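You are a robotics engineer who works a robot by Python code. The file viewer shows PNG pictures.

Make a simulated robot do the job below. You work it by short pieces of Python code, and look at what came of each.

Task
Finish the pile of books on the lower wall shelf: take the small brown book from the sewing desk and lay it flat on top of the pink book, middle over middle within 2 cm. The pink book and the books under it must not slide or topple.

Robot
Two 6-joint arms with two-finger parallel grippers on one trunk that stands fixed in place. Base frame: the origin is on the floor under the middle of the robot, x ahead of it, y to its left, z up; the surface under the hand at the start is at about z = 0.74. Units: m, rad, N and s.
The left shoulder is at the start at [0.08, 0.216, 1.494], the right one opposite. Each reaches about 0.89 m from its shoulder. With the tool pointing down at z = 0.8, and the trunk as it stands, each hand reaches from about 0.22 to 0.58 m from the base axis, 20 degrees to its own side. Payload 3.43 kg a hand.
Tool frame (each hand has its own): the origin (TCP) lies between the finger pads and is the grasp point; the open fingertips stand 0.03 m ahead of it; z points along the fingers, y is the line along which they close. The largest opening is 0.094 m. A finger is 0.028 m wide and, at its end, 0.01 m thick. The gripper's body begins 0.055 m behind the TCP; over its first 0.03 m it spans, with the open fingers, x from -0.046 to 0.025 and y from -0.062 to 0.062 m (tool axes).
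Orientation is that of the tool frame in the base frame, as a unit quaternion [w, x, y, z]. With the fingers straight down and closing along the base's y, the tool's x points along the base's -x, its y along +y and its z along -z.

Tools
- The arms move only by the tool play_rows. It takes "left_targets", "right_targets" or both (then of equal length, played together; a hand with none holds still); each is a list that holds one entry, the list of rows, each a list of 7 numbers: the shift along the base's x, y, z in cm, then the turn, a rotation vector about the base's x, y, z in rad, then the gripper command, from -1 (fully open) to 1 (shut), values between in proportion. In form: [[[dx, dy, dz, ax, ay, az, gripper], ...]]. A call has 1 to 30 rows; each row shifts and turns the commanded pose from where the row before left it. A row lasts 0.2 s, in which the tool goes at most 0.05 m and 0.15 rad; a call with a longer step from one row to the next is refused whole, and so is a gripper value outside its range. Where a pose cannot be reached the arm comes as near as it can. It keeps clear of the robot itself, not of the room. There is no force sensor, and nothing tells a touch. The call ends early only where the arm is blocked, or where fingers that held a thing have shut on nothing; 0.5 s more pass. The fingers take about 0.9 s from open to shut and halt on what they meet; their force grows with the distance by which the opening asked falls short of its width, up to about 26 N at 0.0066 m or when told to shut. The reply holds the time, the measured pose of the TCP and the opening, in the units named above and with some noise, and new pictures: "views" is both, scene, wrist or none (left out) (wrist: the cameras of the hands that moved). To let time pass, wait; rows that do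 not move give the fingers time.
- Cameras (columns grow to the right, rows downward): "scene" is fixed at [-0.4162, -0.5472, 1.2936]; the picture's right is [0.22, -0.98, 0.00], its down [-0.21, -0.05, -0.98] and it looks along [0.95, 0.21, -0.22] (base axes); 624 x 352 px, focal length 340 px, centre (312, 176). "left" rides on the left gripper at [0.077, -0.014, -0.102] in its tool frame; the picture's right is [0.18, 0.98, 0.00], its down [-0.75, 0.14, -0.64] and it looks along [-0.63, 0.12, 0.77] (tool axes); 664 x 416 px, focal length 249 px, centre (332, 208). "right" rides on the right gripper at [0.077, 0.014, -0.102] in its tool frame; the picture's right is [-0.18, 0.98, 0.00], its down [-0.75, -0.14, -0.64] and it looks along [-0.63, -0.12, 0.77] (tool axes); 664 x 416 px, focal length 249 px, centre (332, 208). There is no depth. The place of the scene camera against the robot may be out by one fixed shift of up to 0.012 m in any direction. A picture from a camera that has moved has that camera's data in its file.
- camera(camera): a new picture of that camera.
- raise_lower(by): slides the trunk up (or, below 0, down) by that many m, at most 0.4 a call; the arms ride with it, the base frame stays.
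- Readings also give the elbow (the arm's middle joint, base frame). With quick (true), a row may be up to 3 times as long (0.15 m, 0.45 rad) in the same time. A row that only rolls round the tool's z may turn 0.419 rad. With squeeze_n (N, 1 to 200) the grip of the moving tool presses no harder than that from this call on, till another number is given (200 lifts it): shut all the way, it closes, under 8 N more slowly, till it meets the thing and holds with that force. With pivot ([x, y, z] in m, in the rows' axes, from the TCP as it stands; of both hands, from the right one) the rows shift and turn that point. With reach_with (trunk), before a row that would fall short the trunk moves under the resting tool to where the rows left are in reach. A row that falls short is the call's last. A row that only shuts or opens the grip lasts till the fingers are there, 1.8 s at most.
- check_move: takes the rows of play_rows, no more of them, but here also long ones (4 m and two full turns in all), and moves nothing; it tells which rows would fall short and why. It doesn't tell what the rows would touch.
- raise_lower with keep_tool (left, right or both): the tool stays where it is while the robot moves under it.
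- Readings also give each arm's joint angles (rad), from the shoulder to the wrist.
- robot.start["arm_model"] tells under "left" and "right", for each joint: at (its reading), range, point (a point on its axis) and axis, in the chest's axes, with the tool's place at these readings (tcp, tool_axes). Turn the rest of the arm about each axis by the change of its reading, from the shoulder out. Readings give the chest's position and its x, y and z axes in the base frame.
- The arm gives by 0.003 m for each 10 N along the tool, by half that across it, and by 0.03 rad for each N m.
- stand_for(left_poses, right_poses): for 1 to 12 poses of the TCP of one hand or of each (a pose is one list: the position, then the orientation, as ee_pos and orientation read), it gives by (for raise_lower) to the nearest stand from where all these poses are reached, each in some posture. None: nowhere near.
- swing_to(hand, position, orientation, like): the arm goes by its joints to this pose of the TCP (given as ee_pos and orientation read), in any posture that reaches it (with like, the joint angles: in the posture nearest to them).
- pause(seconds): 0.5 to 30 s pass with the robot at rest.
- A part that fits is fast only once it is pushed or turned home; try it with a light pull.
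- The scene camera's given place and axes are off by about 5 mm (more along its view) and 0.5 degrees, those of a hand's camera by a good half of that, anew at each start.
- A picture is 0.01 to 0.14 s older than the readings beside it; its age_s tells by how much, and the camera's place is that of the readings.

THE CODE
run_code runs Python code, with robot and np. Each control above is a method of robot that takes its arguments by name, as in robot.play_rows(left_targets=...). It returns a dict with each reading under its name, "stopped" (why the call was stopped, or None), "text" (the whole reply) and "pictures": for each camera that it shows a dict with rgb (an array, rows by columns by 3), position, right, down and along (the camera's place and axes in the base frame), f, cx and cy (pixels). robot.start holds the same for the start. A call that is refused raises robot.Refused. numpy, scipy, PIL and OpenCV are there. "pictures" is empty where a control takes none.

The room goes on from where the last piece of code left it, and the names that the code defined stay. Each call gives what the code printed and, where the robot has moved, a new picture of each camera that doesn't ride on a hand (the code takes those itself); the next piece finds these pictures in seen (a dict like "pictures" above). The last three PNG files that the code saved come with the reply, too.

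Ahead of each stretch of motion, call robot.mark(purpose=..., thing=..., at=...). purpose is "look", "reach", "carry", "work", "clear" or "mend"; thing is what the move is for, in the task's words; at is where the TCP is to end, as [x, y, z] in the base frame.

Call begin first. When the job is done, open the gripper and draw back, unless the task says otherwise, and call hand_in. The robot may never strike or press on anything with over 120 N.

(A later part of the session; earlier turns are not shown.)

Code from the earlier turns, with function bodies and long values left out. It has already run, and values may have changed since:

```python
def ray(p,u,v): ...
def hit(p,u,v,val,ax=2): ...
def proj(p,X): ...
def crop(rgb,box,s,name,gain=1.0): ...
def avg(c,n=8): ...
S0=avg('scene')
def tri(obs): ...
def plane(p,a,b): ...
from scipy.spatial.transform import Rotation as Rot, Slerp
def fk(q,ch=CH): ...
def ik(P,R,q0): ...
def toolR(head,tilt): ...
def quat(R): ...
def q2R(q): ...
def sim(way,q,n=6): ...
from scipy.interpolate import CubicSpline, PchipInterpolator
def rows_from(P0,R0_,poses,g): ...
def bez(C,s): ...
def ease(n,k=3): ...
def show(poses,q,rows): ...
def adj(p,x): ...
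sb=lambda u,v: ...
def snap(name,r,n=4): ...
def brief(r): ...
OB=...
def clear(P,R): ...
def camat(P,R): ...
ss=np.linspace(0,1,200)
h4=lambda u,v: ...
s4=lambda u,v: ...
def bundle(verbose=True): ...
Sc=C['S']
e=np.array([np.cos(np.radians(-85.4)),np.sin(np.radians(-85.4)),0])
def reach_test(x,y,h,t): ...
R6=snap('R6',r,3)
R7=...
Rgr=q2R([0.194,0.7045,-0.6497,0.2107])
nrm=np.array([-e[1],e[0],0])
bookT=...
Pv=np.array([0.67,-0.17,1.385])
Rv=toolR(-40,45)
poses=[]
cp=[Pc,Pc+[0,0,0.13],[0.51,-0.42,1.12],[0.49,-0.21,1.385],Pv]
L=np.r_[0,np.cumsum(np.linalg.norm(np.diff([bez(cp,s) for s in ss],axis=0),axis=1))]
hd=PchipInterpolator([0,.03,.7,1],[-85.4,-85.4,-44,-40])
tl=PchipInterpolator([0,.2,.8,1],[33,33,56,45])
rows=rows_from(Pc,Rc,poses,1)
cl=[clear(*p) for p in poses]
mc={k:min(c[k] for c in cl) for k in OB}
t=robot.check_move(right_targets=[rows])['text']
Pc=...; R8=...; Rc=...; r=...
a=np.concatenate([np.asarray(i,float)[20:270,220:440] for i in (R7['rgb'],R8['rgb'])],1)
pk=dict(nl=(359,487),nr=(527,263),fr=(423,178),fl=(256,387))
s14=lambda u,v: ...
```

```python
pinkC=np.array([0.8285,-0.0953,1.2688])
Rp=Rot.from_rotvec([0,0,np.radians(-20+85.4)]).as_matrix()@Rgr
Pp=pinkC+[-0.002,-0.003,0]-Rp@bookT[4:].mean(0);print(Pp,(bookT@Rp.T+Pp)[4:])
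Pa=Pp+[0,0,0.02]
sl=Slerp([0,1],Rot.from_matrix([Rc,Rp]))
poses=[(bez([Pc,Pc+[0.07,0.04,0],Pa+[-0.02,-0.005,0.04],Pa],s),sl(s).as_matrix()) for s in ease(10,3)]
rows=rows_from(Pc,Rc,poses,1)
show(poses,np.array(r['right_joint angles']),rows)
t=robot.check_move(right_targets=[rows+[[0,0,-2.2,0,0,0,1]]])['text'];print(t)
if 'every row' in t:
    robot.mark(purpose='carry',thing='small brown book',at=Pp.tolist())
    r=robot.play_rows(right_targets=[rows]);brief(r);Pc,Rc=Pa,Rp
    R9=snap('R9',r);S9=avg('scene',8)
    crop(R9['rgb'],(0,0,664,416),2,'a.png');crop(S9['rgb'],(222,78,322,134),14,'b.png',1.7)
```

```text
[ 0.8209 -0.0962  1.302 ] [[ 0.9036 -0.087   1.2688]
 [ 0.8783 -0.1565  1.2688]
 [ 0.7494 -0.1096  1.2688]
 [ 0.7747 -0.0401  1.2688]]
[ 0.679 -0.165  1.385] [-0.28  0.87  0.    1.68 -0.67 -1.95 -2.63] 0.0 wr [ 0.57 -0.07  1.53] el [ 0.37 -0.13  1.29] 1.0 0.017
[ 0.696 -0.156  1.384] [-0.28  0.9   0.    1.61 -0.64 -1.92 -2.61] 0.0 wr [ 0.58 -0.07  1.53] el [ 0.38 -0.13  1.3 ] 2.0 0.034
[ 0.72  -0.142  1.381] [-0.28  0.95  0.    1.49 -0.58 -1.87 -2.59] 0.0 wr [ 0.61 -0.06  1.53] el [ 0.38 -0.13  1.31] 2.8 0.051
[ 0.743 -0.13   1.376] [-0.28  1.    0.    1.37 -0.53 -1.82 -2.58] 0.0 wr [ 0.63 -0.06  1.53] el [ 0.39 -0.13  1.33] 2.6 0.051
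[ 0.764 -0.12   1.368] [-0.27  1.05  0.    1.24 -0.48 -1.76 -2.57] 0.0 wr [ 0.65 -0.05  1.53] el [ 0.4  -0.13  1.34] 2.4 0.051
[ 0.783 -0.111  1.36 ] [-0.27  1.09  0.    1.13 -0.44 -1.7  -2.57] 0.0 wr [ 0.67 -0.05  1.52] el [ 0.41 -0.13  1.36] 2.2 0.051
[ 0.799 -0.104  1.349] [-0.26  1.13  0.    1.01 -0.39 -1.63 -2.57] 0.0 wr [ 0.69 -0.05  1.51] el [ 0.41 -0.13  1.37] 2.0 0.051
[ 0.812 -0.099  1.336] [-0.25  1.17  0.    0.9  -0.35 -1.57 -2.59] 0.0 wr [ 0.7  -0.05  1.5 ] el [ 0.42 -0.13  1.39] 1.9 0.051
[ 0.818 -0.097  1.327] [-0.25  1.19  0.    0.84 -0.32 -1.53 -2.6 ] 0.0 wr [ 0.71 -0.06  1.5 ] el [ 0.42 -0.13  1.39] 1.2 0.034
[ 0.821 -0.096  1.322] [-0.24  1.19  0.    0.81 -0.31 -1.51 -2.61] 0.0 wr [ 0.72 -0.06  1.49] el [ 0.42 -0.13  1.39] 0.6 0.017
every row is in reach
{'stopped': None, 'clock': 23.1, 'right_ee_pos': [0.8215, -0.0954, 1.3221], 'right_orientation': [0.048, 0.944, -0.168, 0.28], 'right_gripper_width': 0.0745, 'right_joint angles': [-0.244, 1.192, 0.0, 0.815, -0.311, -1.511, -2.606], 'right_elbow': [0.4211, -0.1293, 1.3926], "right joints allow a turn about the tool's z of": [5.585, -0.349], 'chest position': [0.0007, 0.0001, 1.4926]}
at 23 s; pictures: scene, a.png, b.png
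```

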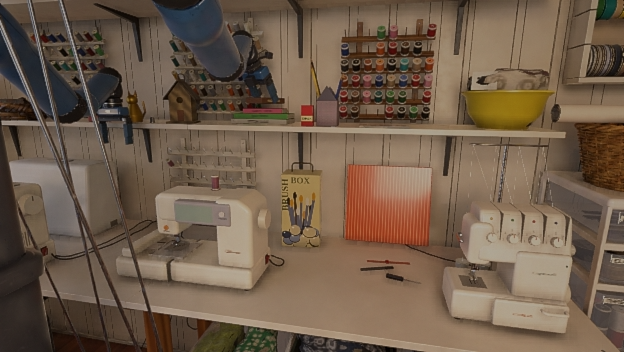

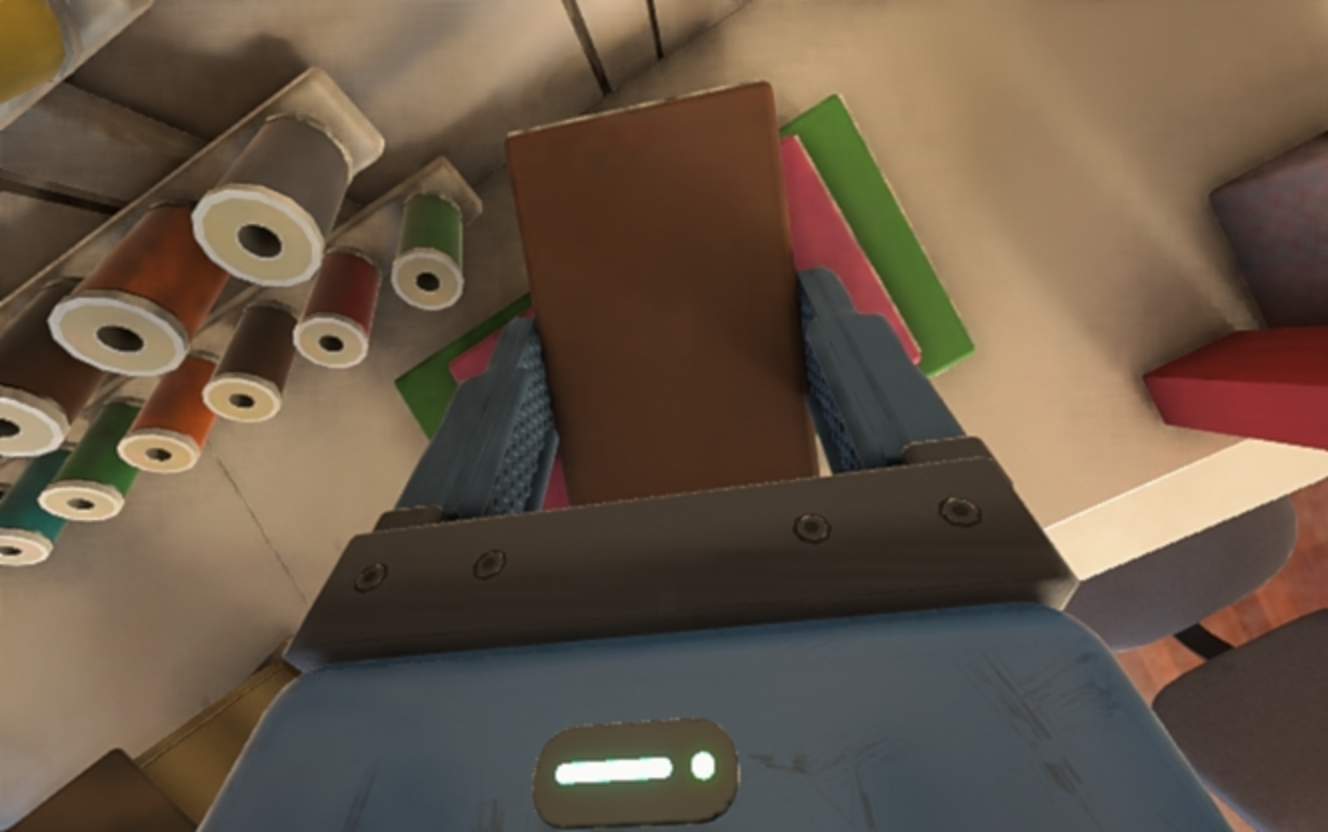

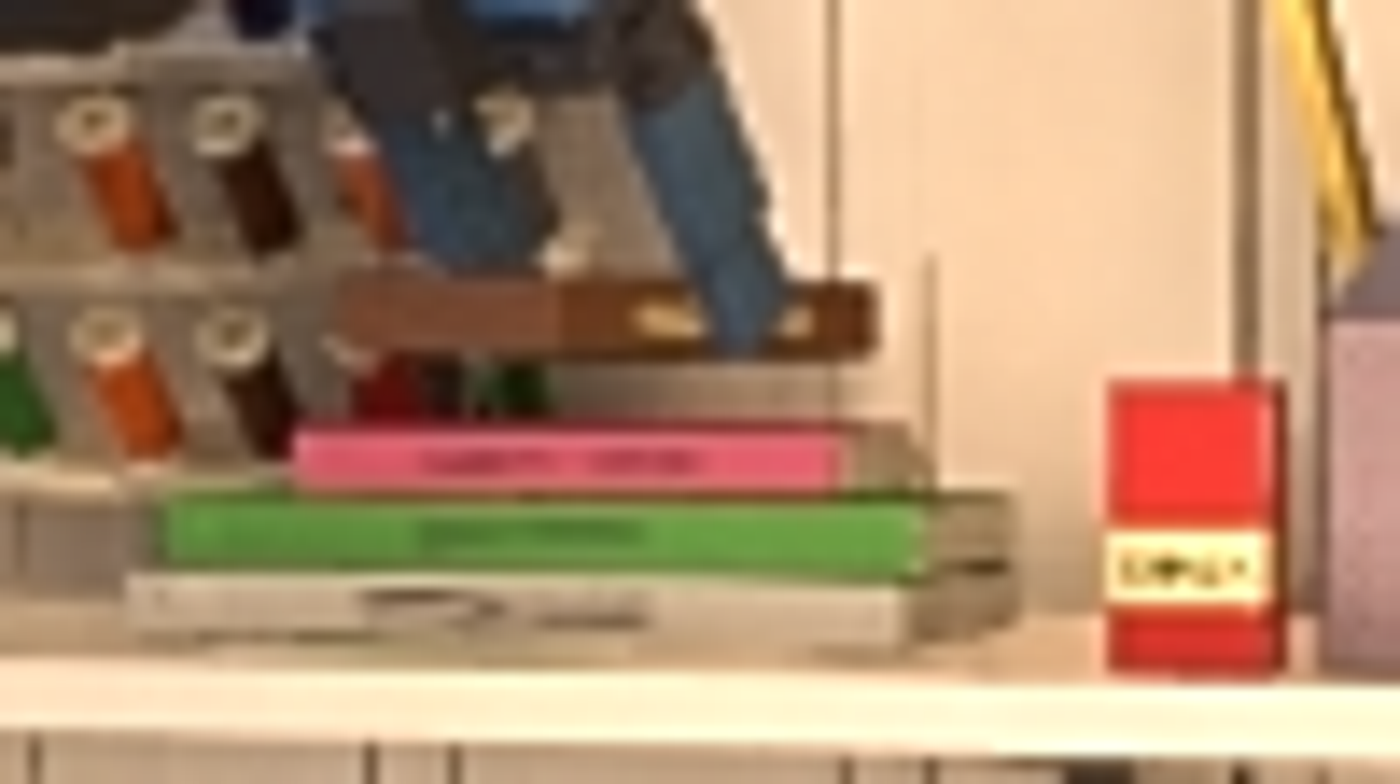

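```python
for k,a,b in[('pink fr',(423,178),(795,135)),('pink nr',(530,265),(920,358)),('pink fl',(256,387),(448,366)),('green fr',(458,153),(837,94)),('green fl',(236,419),(395,381)),('spool',(212,321),(428,281)),('spool2',(57,280),(260,240))]:
    print(k,tri([(R8,a[0]/2,a[1]/2),(R9,b[0]/2,b[1]/2)]),hit(R9,b[0]/2,b[1]/2,1.2688))
B=bookT@R9['R'].T+R9['P'];print(B.mean(0))
print([((proj(Sc,b)-[222,78])*14).round() for b in B[4:]], (proj(Sc,pinkC)-[222,78])*14)
G=S9['rgb'][...,1]
for u0,u1 in((264,270),(276,281),(282,285)): print(u0,G[95:115,u0:u1].mean(1).round())
```

```text
pink fr (array([ 0.8759, -0.1665,  1.2655]), [array([-0.1,  0.7]), array([ 0.7, -1. ])]) [ 0.8746 -0.1648  1.2688]
pink nr (array([ 0.7898, -0.1692,  1.2709]), [array([-0.5,  1.8]), array([ 2.2, -2.1])]) [ 0.7888 -0.1681  1.2688]
pink fl (array([ 0.8687, -0.017 ,  1.2661]), [array([-0.5,  0.4]), array([ 0.7, -0.4])]) [ 0.868  -0.0178  1.2688]
green fr (array([ 0.8857, -0.1914,  1.2478]), [array([-0. ,  0.7]), array([ 0.6, -1. ])]) [ 0.8789 -0.182   1.2688]
green fl (array([0.8782, 0.0142, 1.2511]), [array([-0.5,  0.4]), array([ 0.7, -0.4])]) [0.8734 0.004  1.2688]
spool (array([ 0.8882, -0.0396,  1.2933]), [array([-0.8,  0.7]), array([ 1.3, -0.9])]) [ 0.8983 -0.0277  1.2688]
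spool2 (array([ 0.8872, -0.0404,  1.3537]), [array([-1.6,  0.6]), array([ 2.8, -0.9])]) [0.9443 0.0226 1.2688]
[ 0.8271 -0.0974  1.2987]
[array([667., 348.]), array([874., 351.]), array([553., 351.]), array([338., 348.])] [610.4294 424.5406]
264 [66. 67. 53. 33. 38. 55. 51. 35. 28. 54. 52. 49. 45. 32. 66. 43. 46. 65.
 51. 88.]
276 [104.  97.  85.  42.  38.  52.  56.  32.  37.  81.  78.  76.  75.  40.
  62.  57.  58.  65.  47.  88.]
282 [123. 125. 131.  61.  40.  43.  42.  41.  68. 105.  99.  99. 102.  59.
  67.  73.  75.  79.  50.  92.]
at 23 s; pictures: none, as the robot has not moved
```

```python
robot.mark(purpose='carry',thing='small brown book',at=(Pc+[0,0,-0.019]).tolist())
r=robot.play_rows(right_targets=[[[0,0,-z,0,0,0,1] for z in(0.6,0.65,0.45,0.2)]]);brief(r);Pc=Pc+[0,0,-0.019];print(Pc)
R10=snap('R10',r);S10=avg('scene',8)
crop(R10['rgb'],(0,0,664,416),2,'a.png');crop(S10['rgb'],(222,78,322,134),14,'b.png',1.7)
G=S10['rgb'][...,1]
for u0,u1 in((264,270),(276,281),(282,285)): print(u0,G[95:115,u0:u1].mean(1).round())
```

```text
{'stopped': None, 'clock': 24.2, 'right_ee_pos': [0.8202, -0.0957, 1.3039], 'right_orientation': [0.048, 0.944, -0.168, 0.281], 'right_gripper_width': 0.0745, 'right_joint angles': [-0.244, 1.164, 0.0, 0.812, -0.311, -1.484, -2.597], 'right_elbow': [0.4205, -0.1318, 1.3841], "right joints allow a turn about the tool's z of": [5.585, -0.349], 'chest position': [0.0006, 0.0001, 1.4926]}
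[ 0.8209 -0.0962  1.303 ]
264 [62. 64. 67. 68. 68. 70. 70. 47. 30. 37. 49. 41. 27. 28. 57. 38. 41. 57.
 49. 90.]
276 [114. 106. 103. 113. 107.  95.  92.  73.  39.  39.  46.  32.  19.  26.
  65.  58.  58.  65.  48.  88.]
282 [125. 124. 124. 123. 123. 124. 126. 106.  46.  36.  38.  38.  36.  45.
  74.  76.  75.  77.  50.  91.]
at 24 s; pictures: scene, a.png, b.png
```

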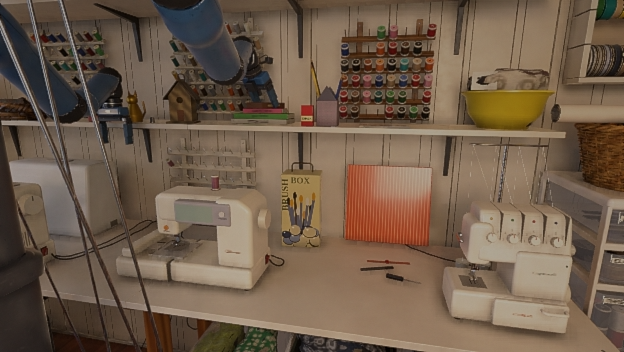

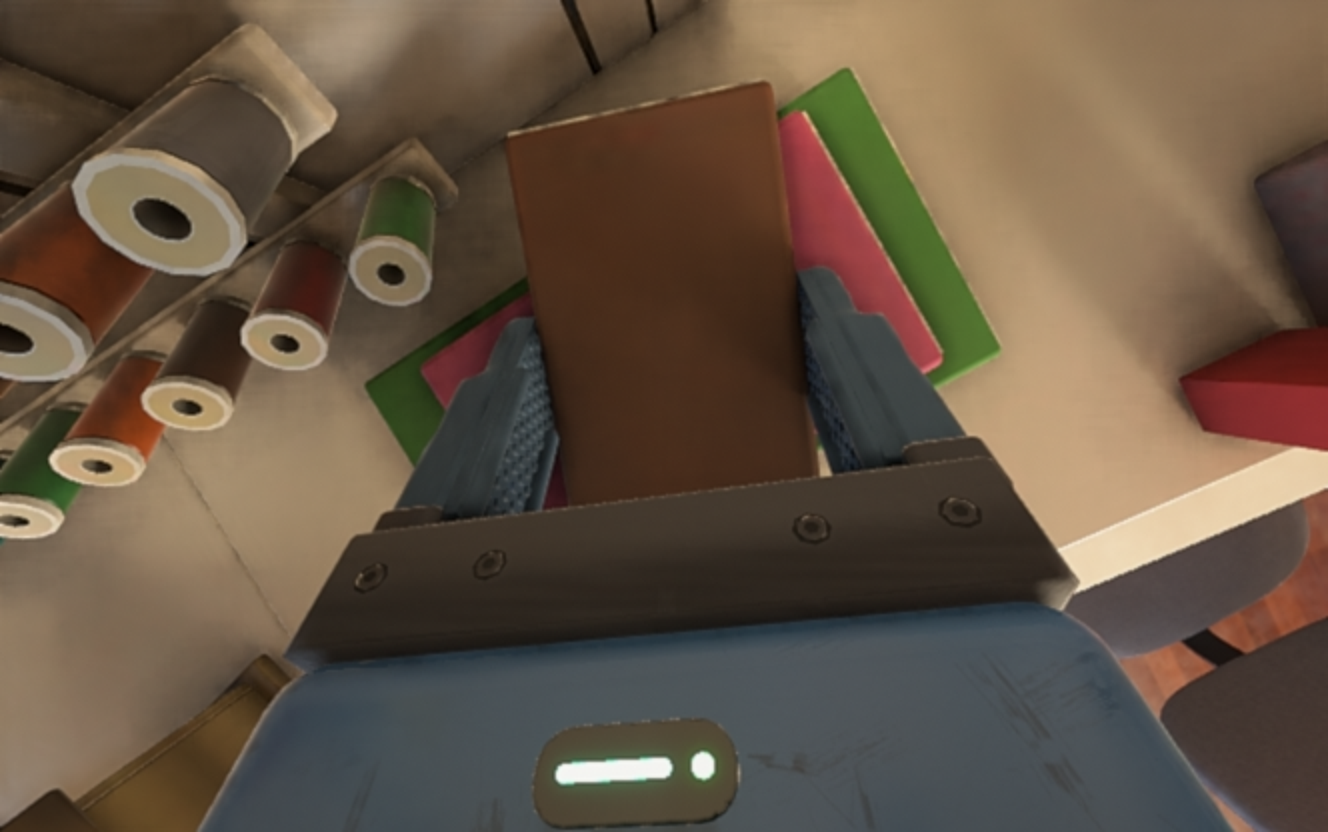

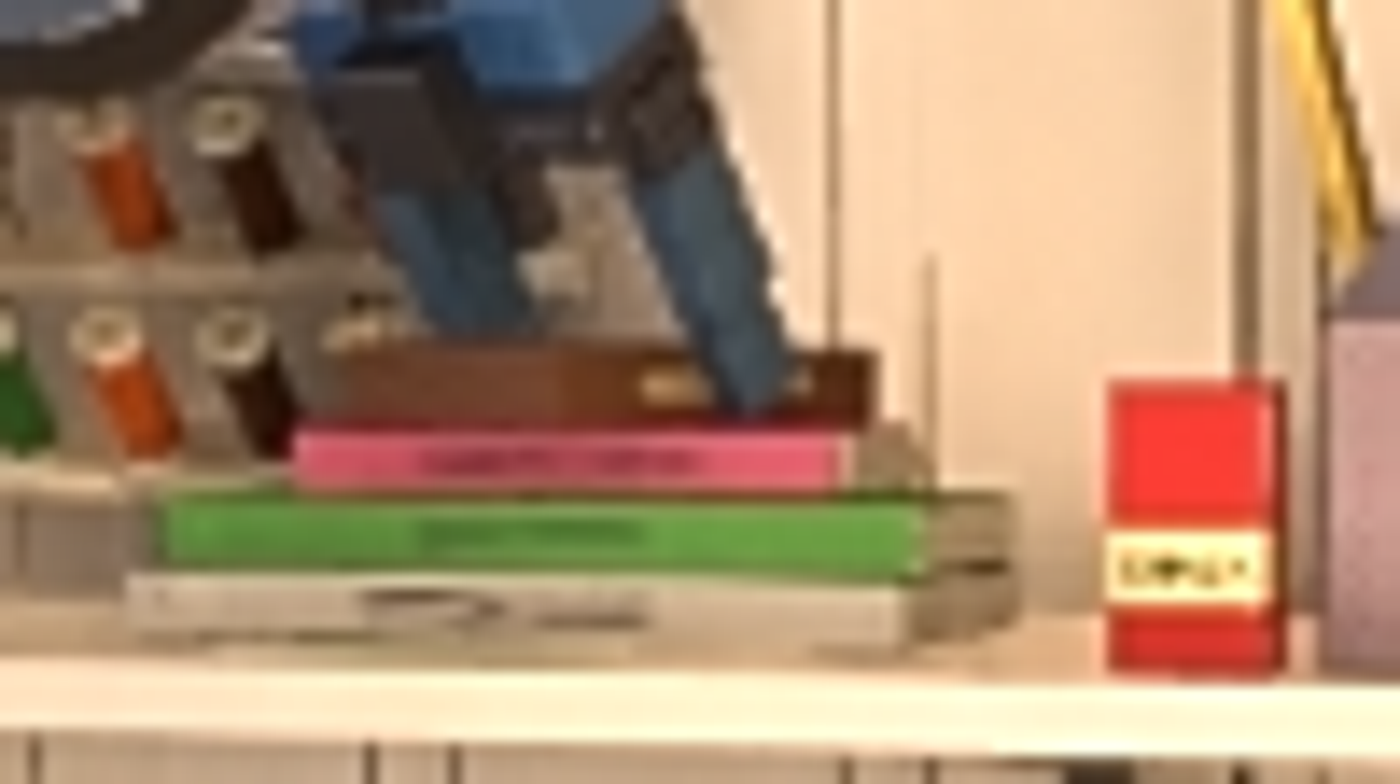

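```python
eh=np.array([np.cos(np.radians(-20)),np.sin(np.radians(-20)),0])
Pe=Pc-0.17*eh+[0,0,0.075];Re=toolR(-20,47)
sl=Slerp([0,1],Rot.from_matrix([Rc,Re]))
poses=[(bez([Pc,Pc-0.015*eh+[0,0,0.05],Pc-0.08*eh+[0,0,0.075],Pe],s),sl(s**1.6).as_matrix()) for s in ease(9,3)]
rows=rows_from(Pc,Rc,poses,-1)
t=robot.check_move(right_targets=[rows])['text'];print(t)
if 'every row' in t:
    robot.mark(purpose='clear',thing='small brown book',at=Pe.tolist())
    r=robot.play_rows(right_targets=[[[0,0,0,0,0,0,-1]]]);brief(r)
    if r['right_gripper_width']>0.088:
        r=robot.play_rows(right_targets=[rows]);brief(r);Pc,Rc=Pe,Re
    R11=snap('R11',r);S11=avg('scene',8)
    crop(R11['rgb'],(0,0,664,416),2,'a.png');crop(S11['rgb'],(222,78,322,134),14,'b.png',1.7)
```

```text
Traceback (most recent call last):
  File "code27", line 5, in <module>
    poses=[(bez([Pc,Pc-0.015*eh+[0,0,0.05],Pc-0.08*eh+[0,0,0.075],Pe],s),sl(s**1.6).as_matrix()) for s in ease(9,3)]
                                                                         ~~^^^^^^^^
ValueError: Interpolation times must be within the range [0, 1], both inclusive.
at 24 s; pictures: none, as the robot has not moved
```

```python
poses=[(bez([Pc,Pc-0.015*eh+[0,0,0.05],Pc-0.08*eh+[0,0,0.075],Pe],s),sl(min(1,s**1.6)).as_matrix()) for s in ease(9,3)]
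rows=rows_from(Pc,Rc,poses,-1)
t=robot.check_move(right_targets=[rows])['text'];print(t)
if 'every row' in t:
    robot.mark(purpose='clear',thing='small brown book',at=Pe.tolist())
    r=robot.play_rows(right_targets=[[[0,0,0,0,0,0,-1]]]);brief(r)
    if r['right_gripper_width']>0.088:
        r=robot.play_rows(right_targets=[rows]);brief(r);Pc,Rc=Pe,Re
    R11=snap('R11',r);S11=avg('scene',8)
    crop(R11['rgb'],(0,0,664,416),2,'a.png');crop(S11['rgb'],(222,78,322,134),14,'b.png',1.7)
```

```text
every row is in reach
{'stopped': None, 'clock': 25.0, 'right_ee_pos': [0.8207, -0.0967, 1.3033], 'right_orientation': [0.048, 0.944, -0.165, 0.281], 'right_gripper_width': 0.0938, 'right_joint angles': [-0.243, 1.161, 0.0, 0.82, -0.309, -1.485, -2.604], 'right_elbow': [0.4156, -0.1321, 1.3831], "right joints allow a turn about the tool's z of": [5.585, -0.349], 'chest position': [0.0003, 0.0001, 1.4926]}
{'stopped': None, 'clock': 27.3, 'right_ee_pos': [0.6606, -0.039, 1.3798], 'right_orientation': [0.067, 0.903, -0.158, 0.394], 'right_gripper_width': 0.0938, 'right_joint angles': [-0.478, 0.817, 0.0, 1.749, -0.595, -1.874, -2.709], 'right_elbow': [0.3363, -0.0816, 1.2724], "right joints allow a turn about the tool's z of": [5.585, -0.175], 'chest position': [0.0002, 0.0002, 1.4926]}
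at 27 s; pictures: scene, a.png, b.png
```

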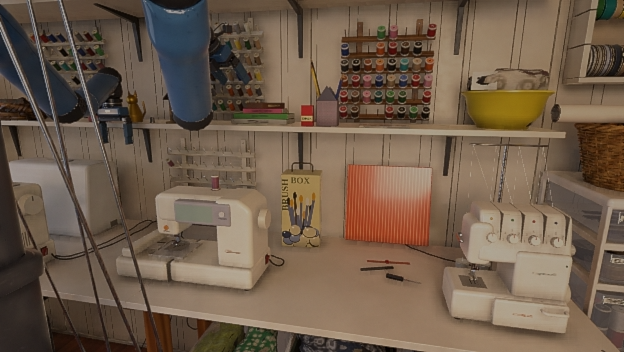

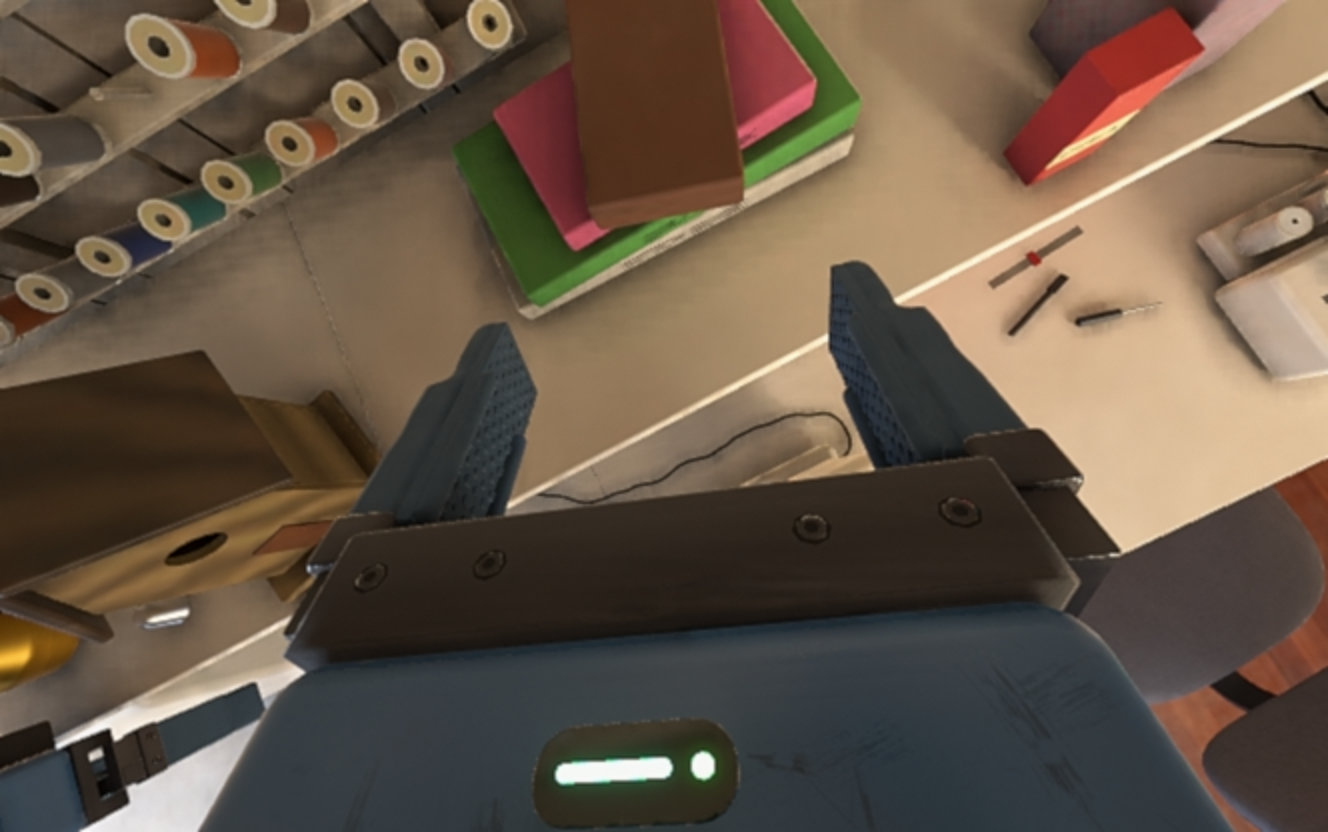

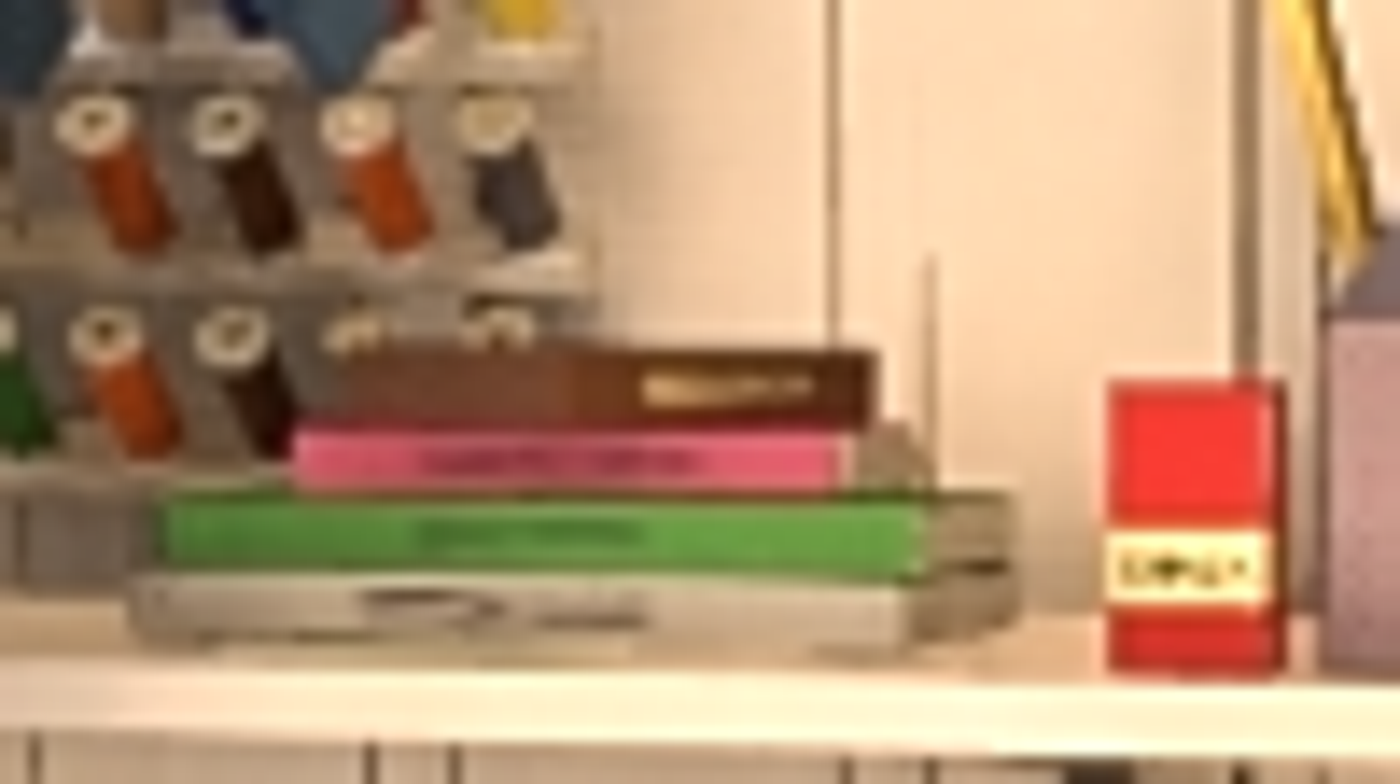

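```python
p=[hit(R11,u/2,v/2,1.2688) for u,v in((493,113),(816,80),(568,243))];print('pink',p)
pc=(p[0]+p[1])/2
a,b=[hit(R11,u/2,v/2,1.2895) for u,v in((588,206),(744,175))]
w_=(b-a)/np.linalg.norm(b-a);bc=(a+b)/2+0.0686*np.array([-w_[1],w_[0],0])
print(pc,bc,np.linalg.norm(b-a),'offset',np.linalg.norm((bc-pc)[:2]))
d=np.abs(S11['rgb']-S0['rgb']*np.median(S11['rgb']/(S0['rgb']+1e-3)));crop(d,(0,0,624,352),2,'a.png',4)
```

```text
pink [array([ 0.8651, -0.0172,  1.2688]), array([ 0.7878, -0.1691,  1.2688]), array([ 0.7763, -0.0217,  1.2688])]
[ 0.8265 -0.0931  1.2688] [ 0.8276 -0.0973  1.2895] 0.07329528327621604 offset 0.0043033416939338995
at 27 s; pictures: a.png
```

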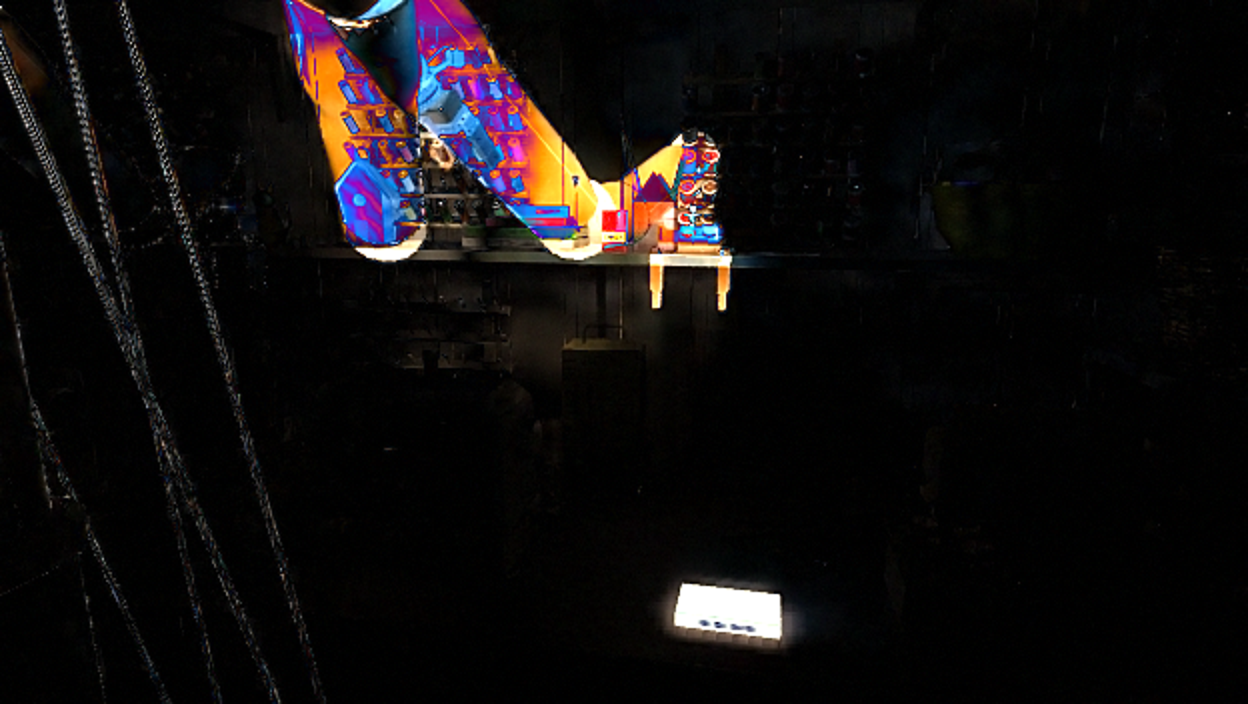

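Request:
hand_in()

```text
Handed in.
```

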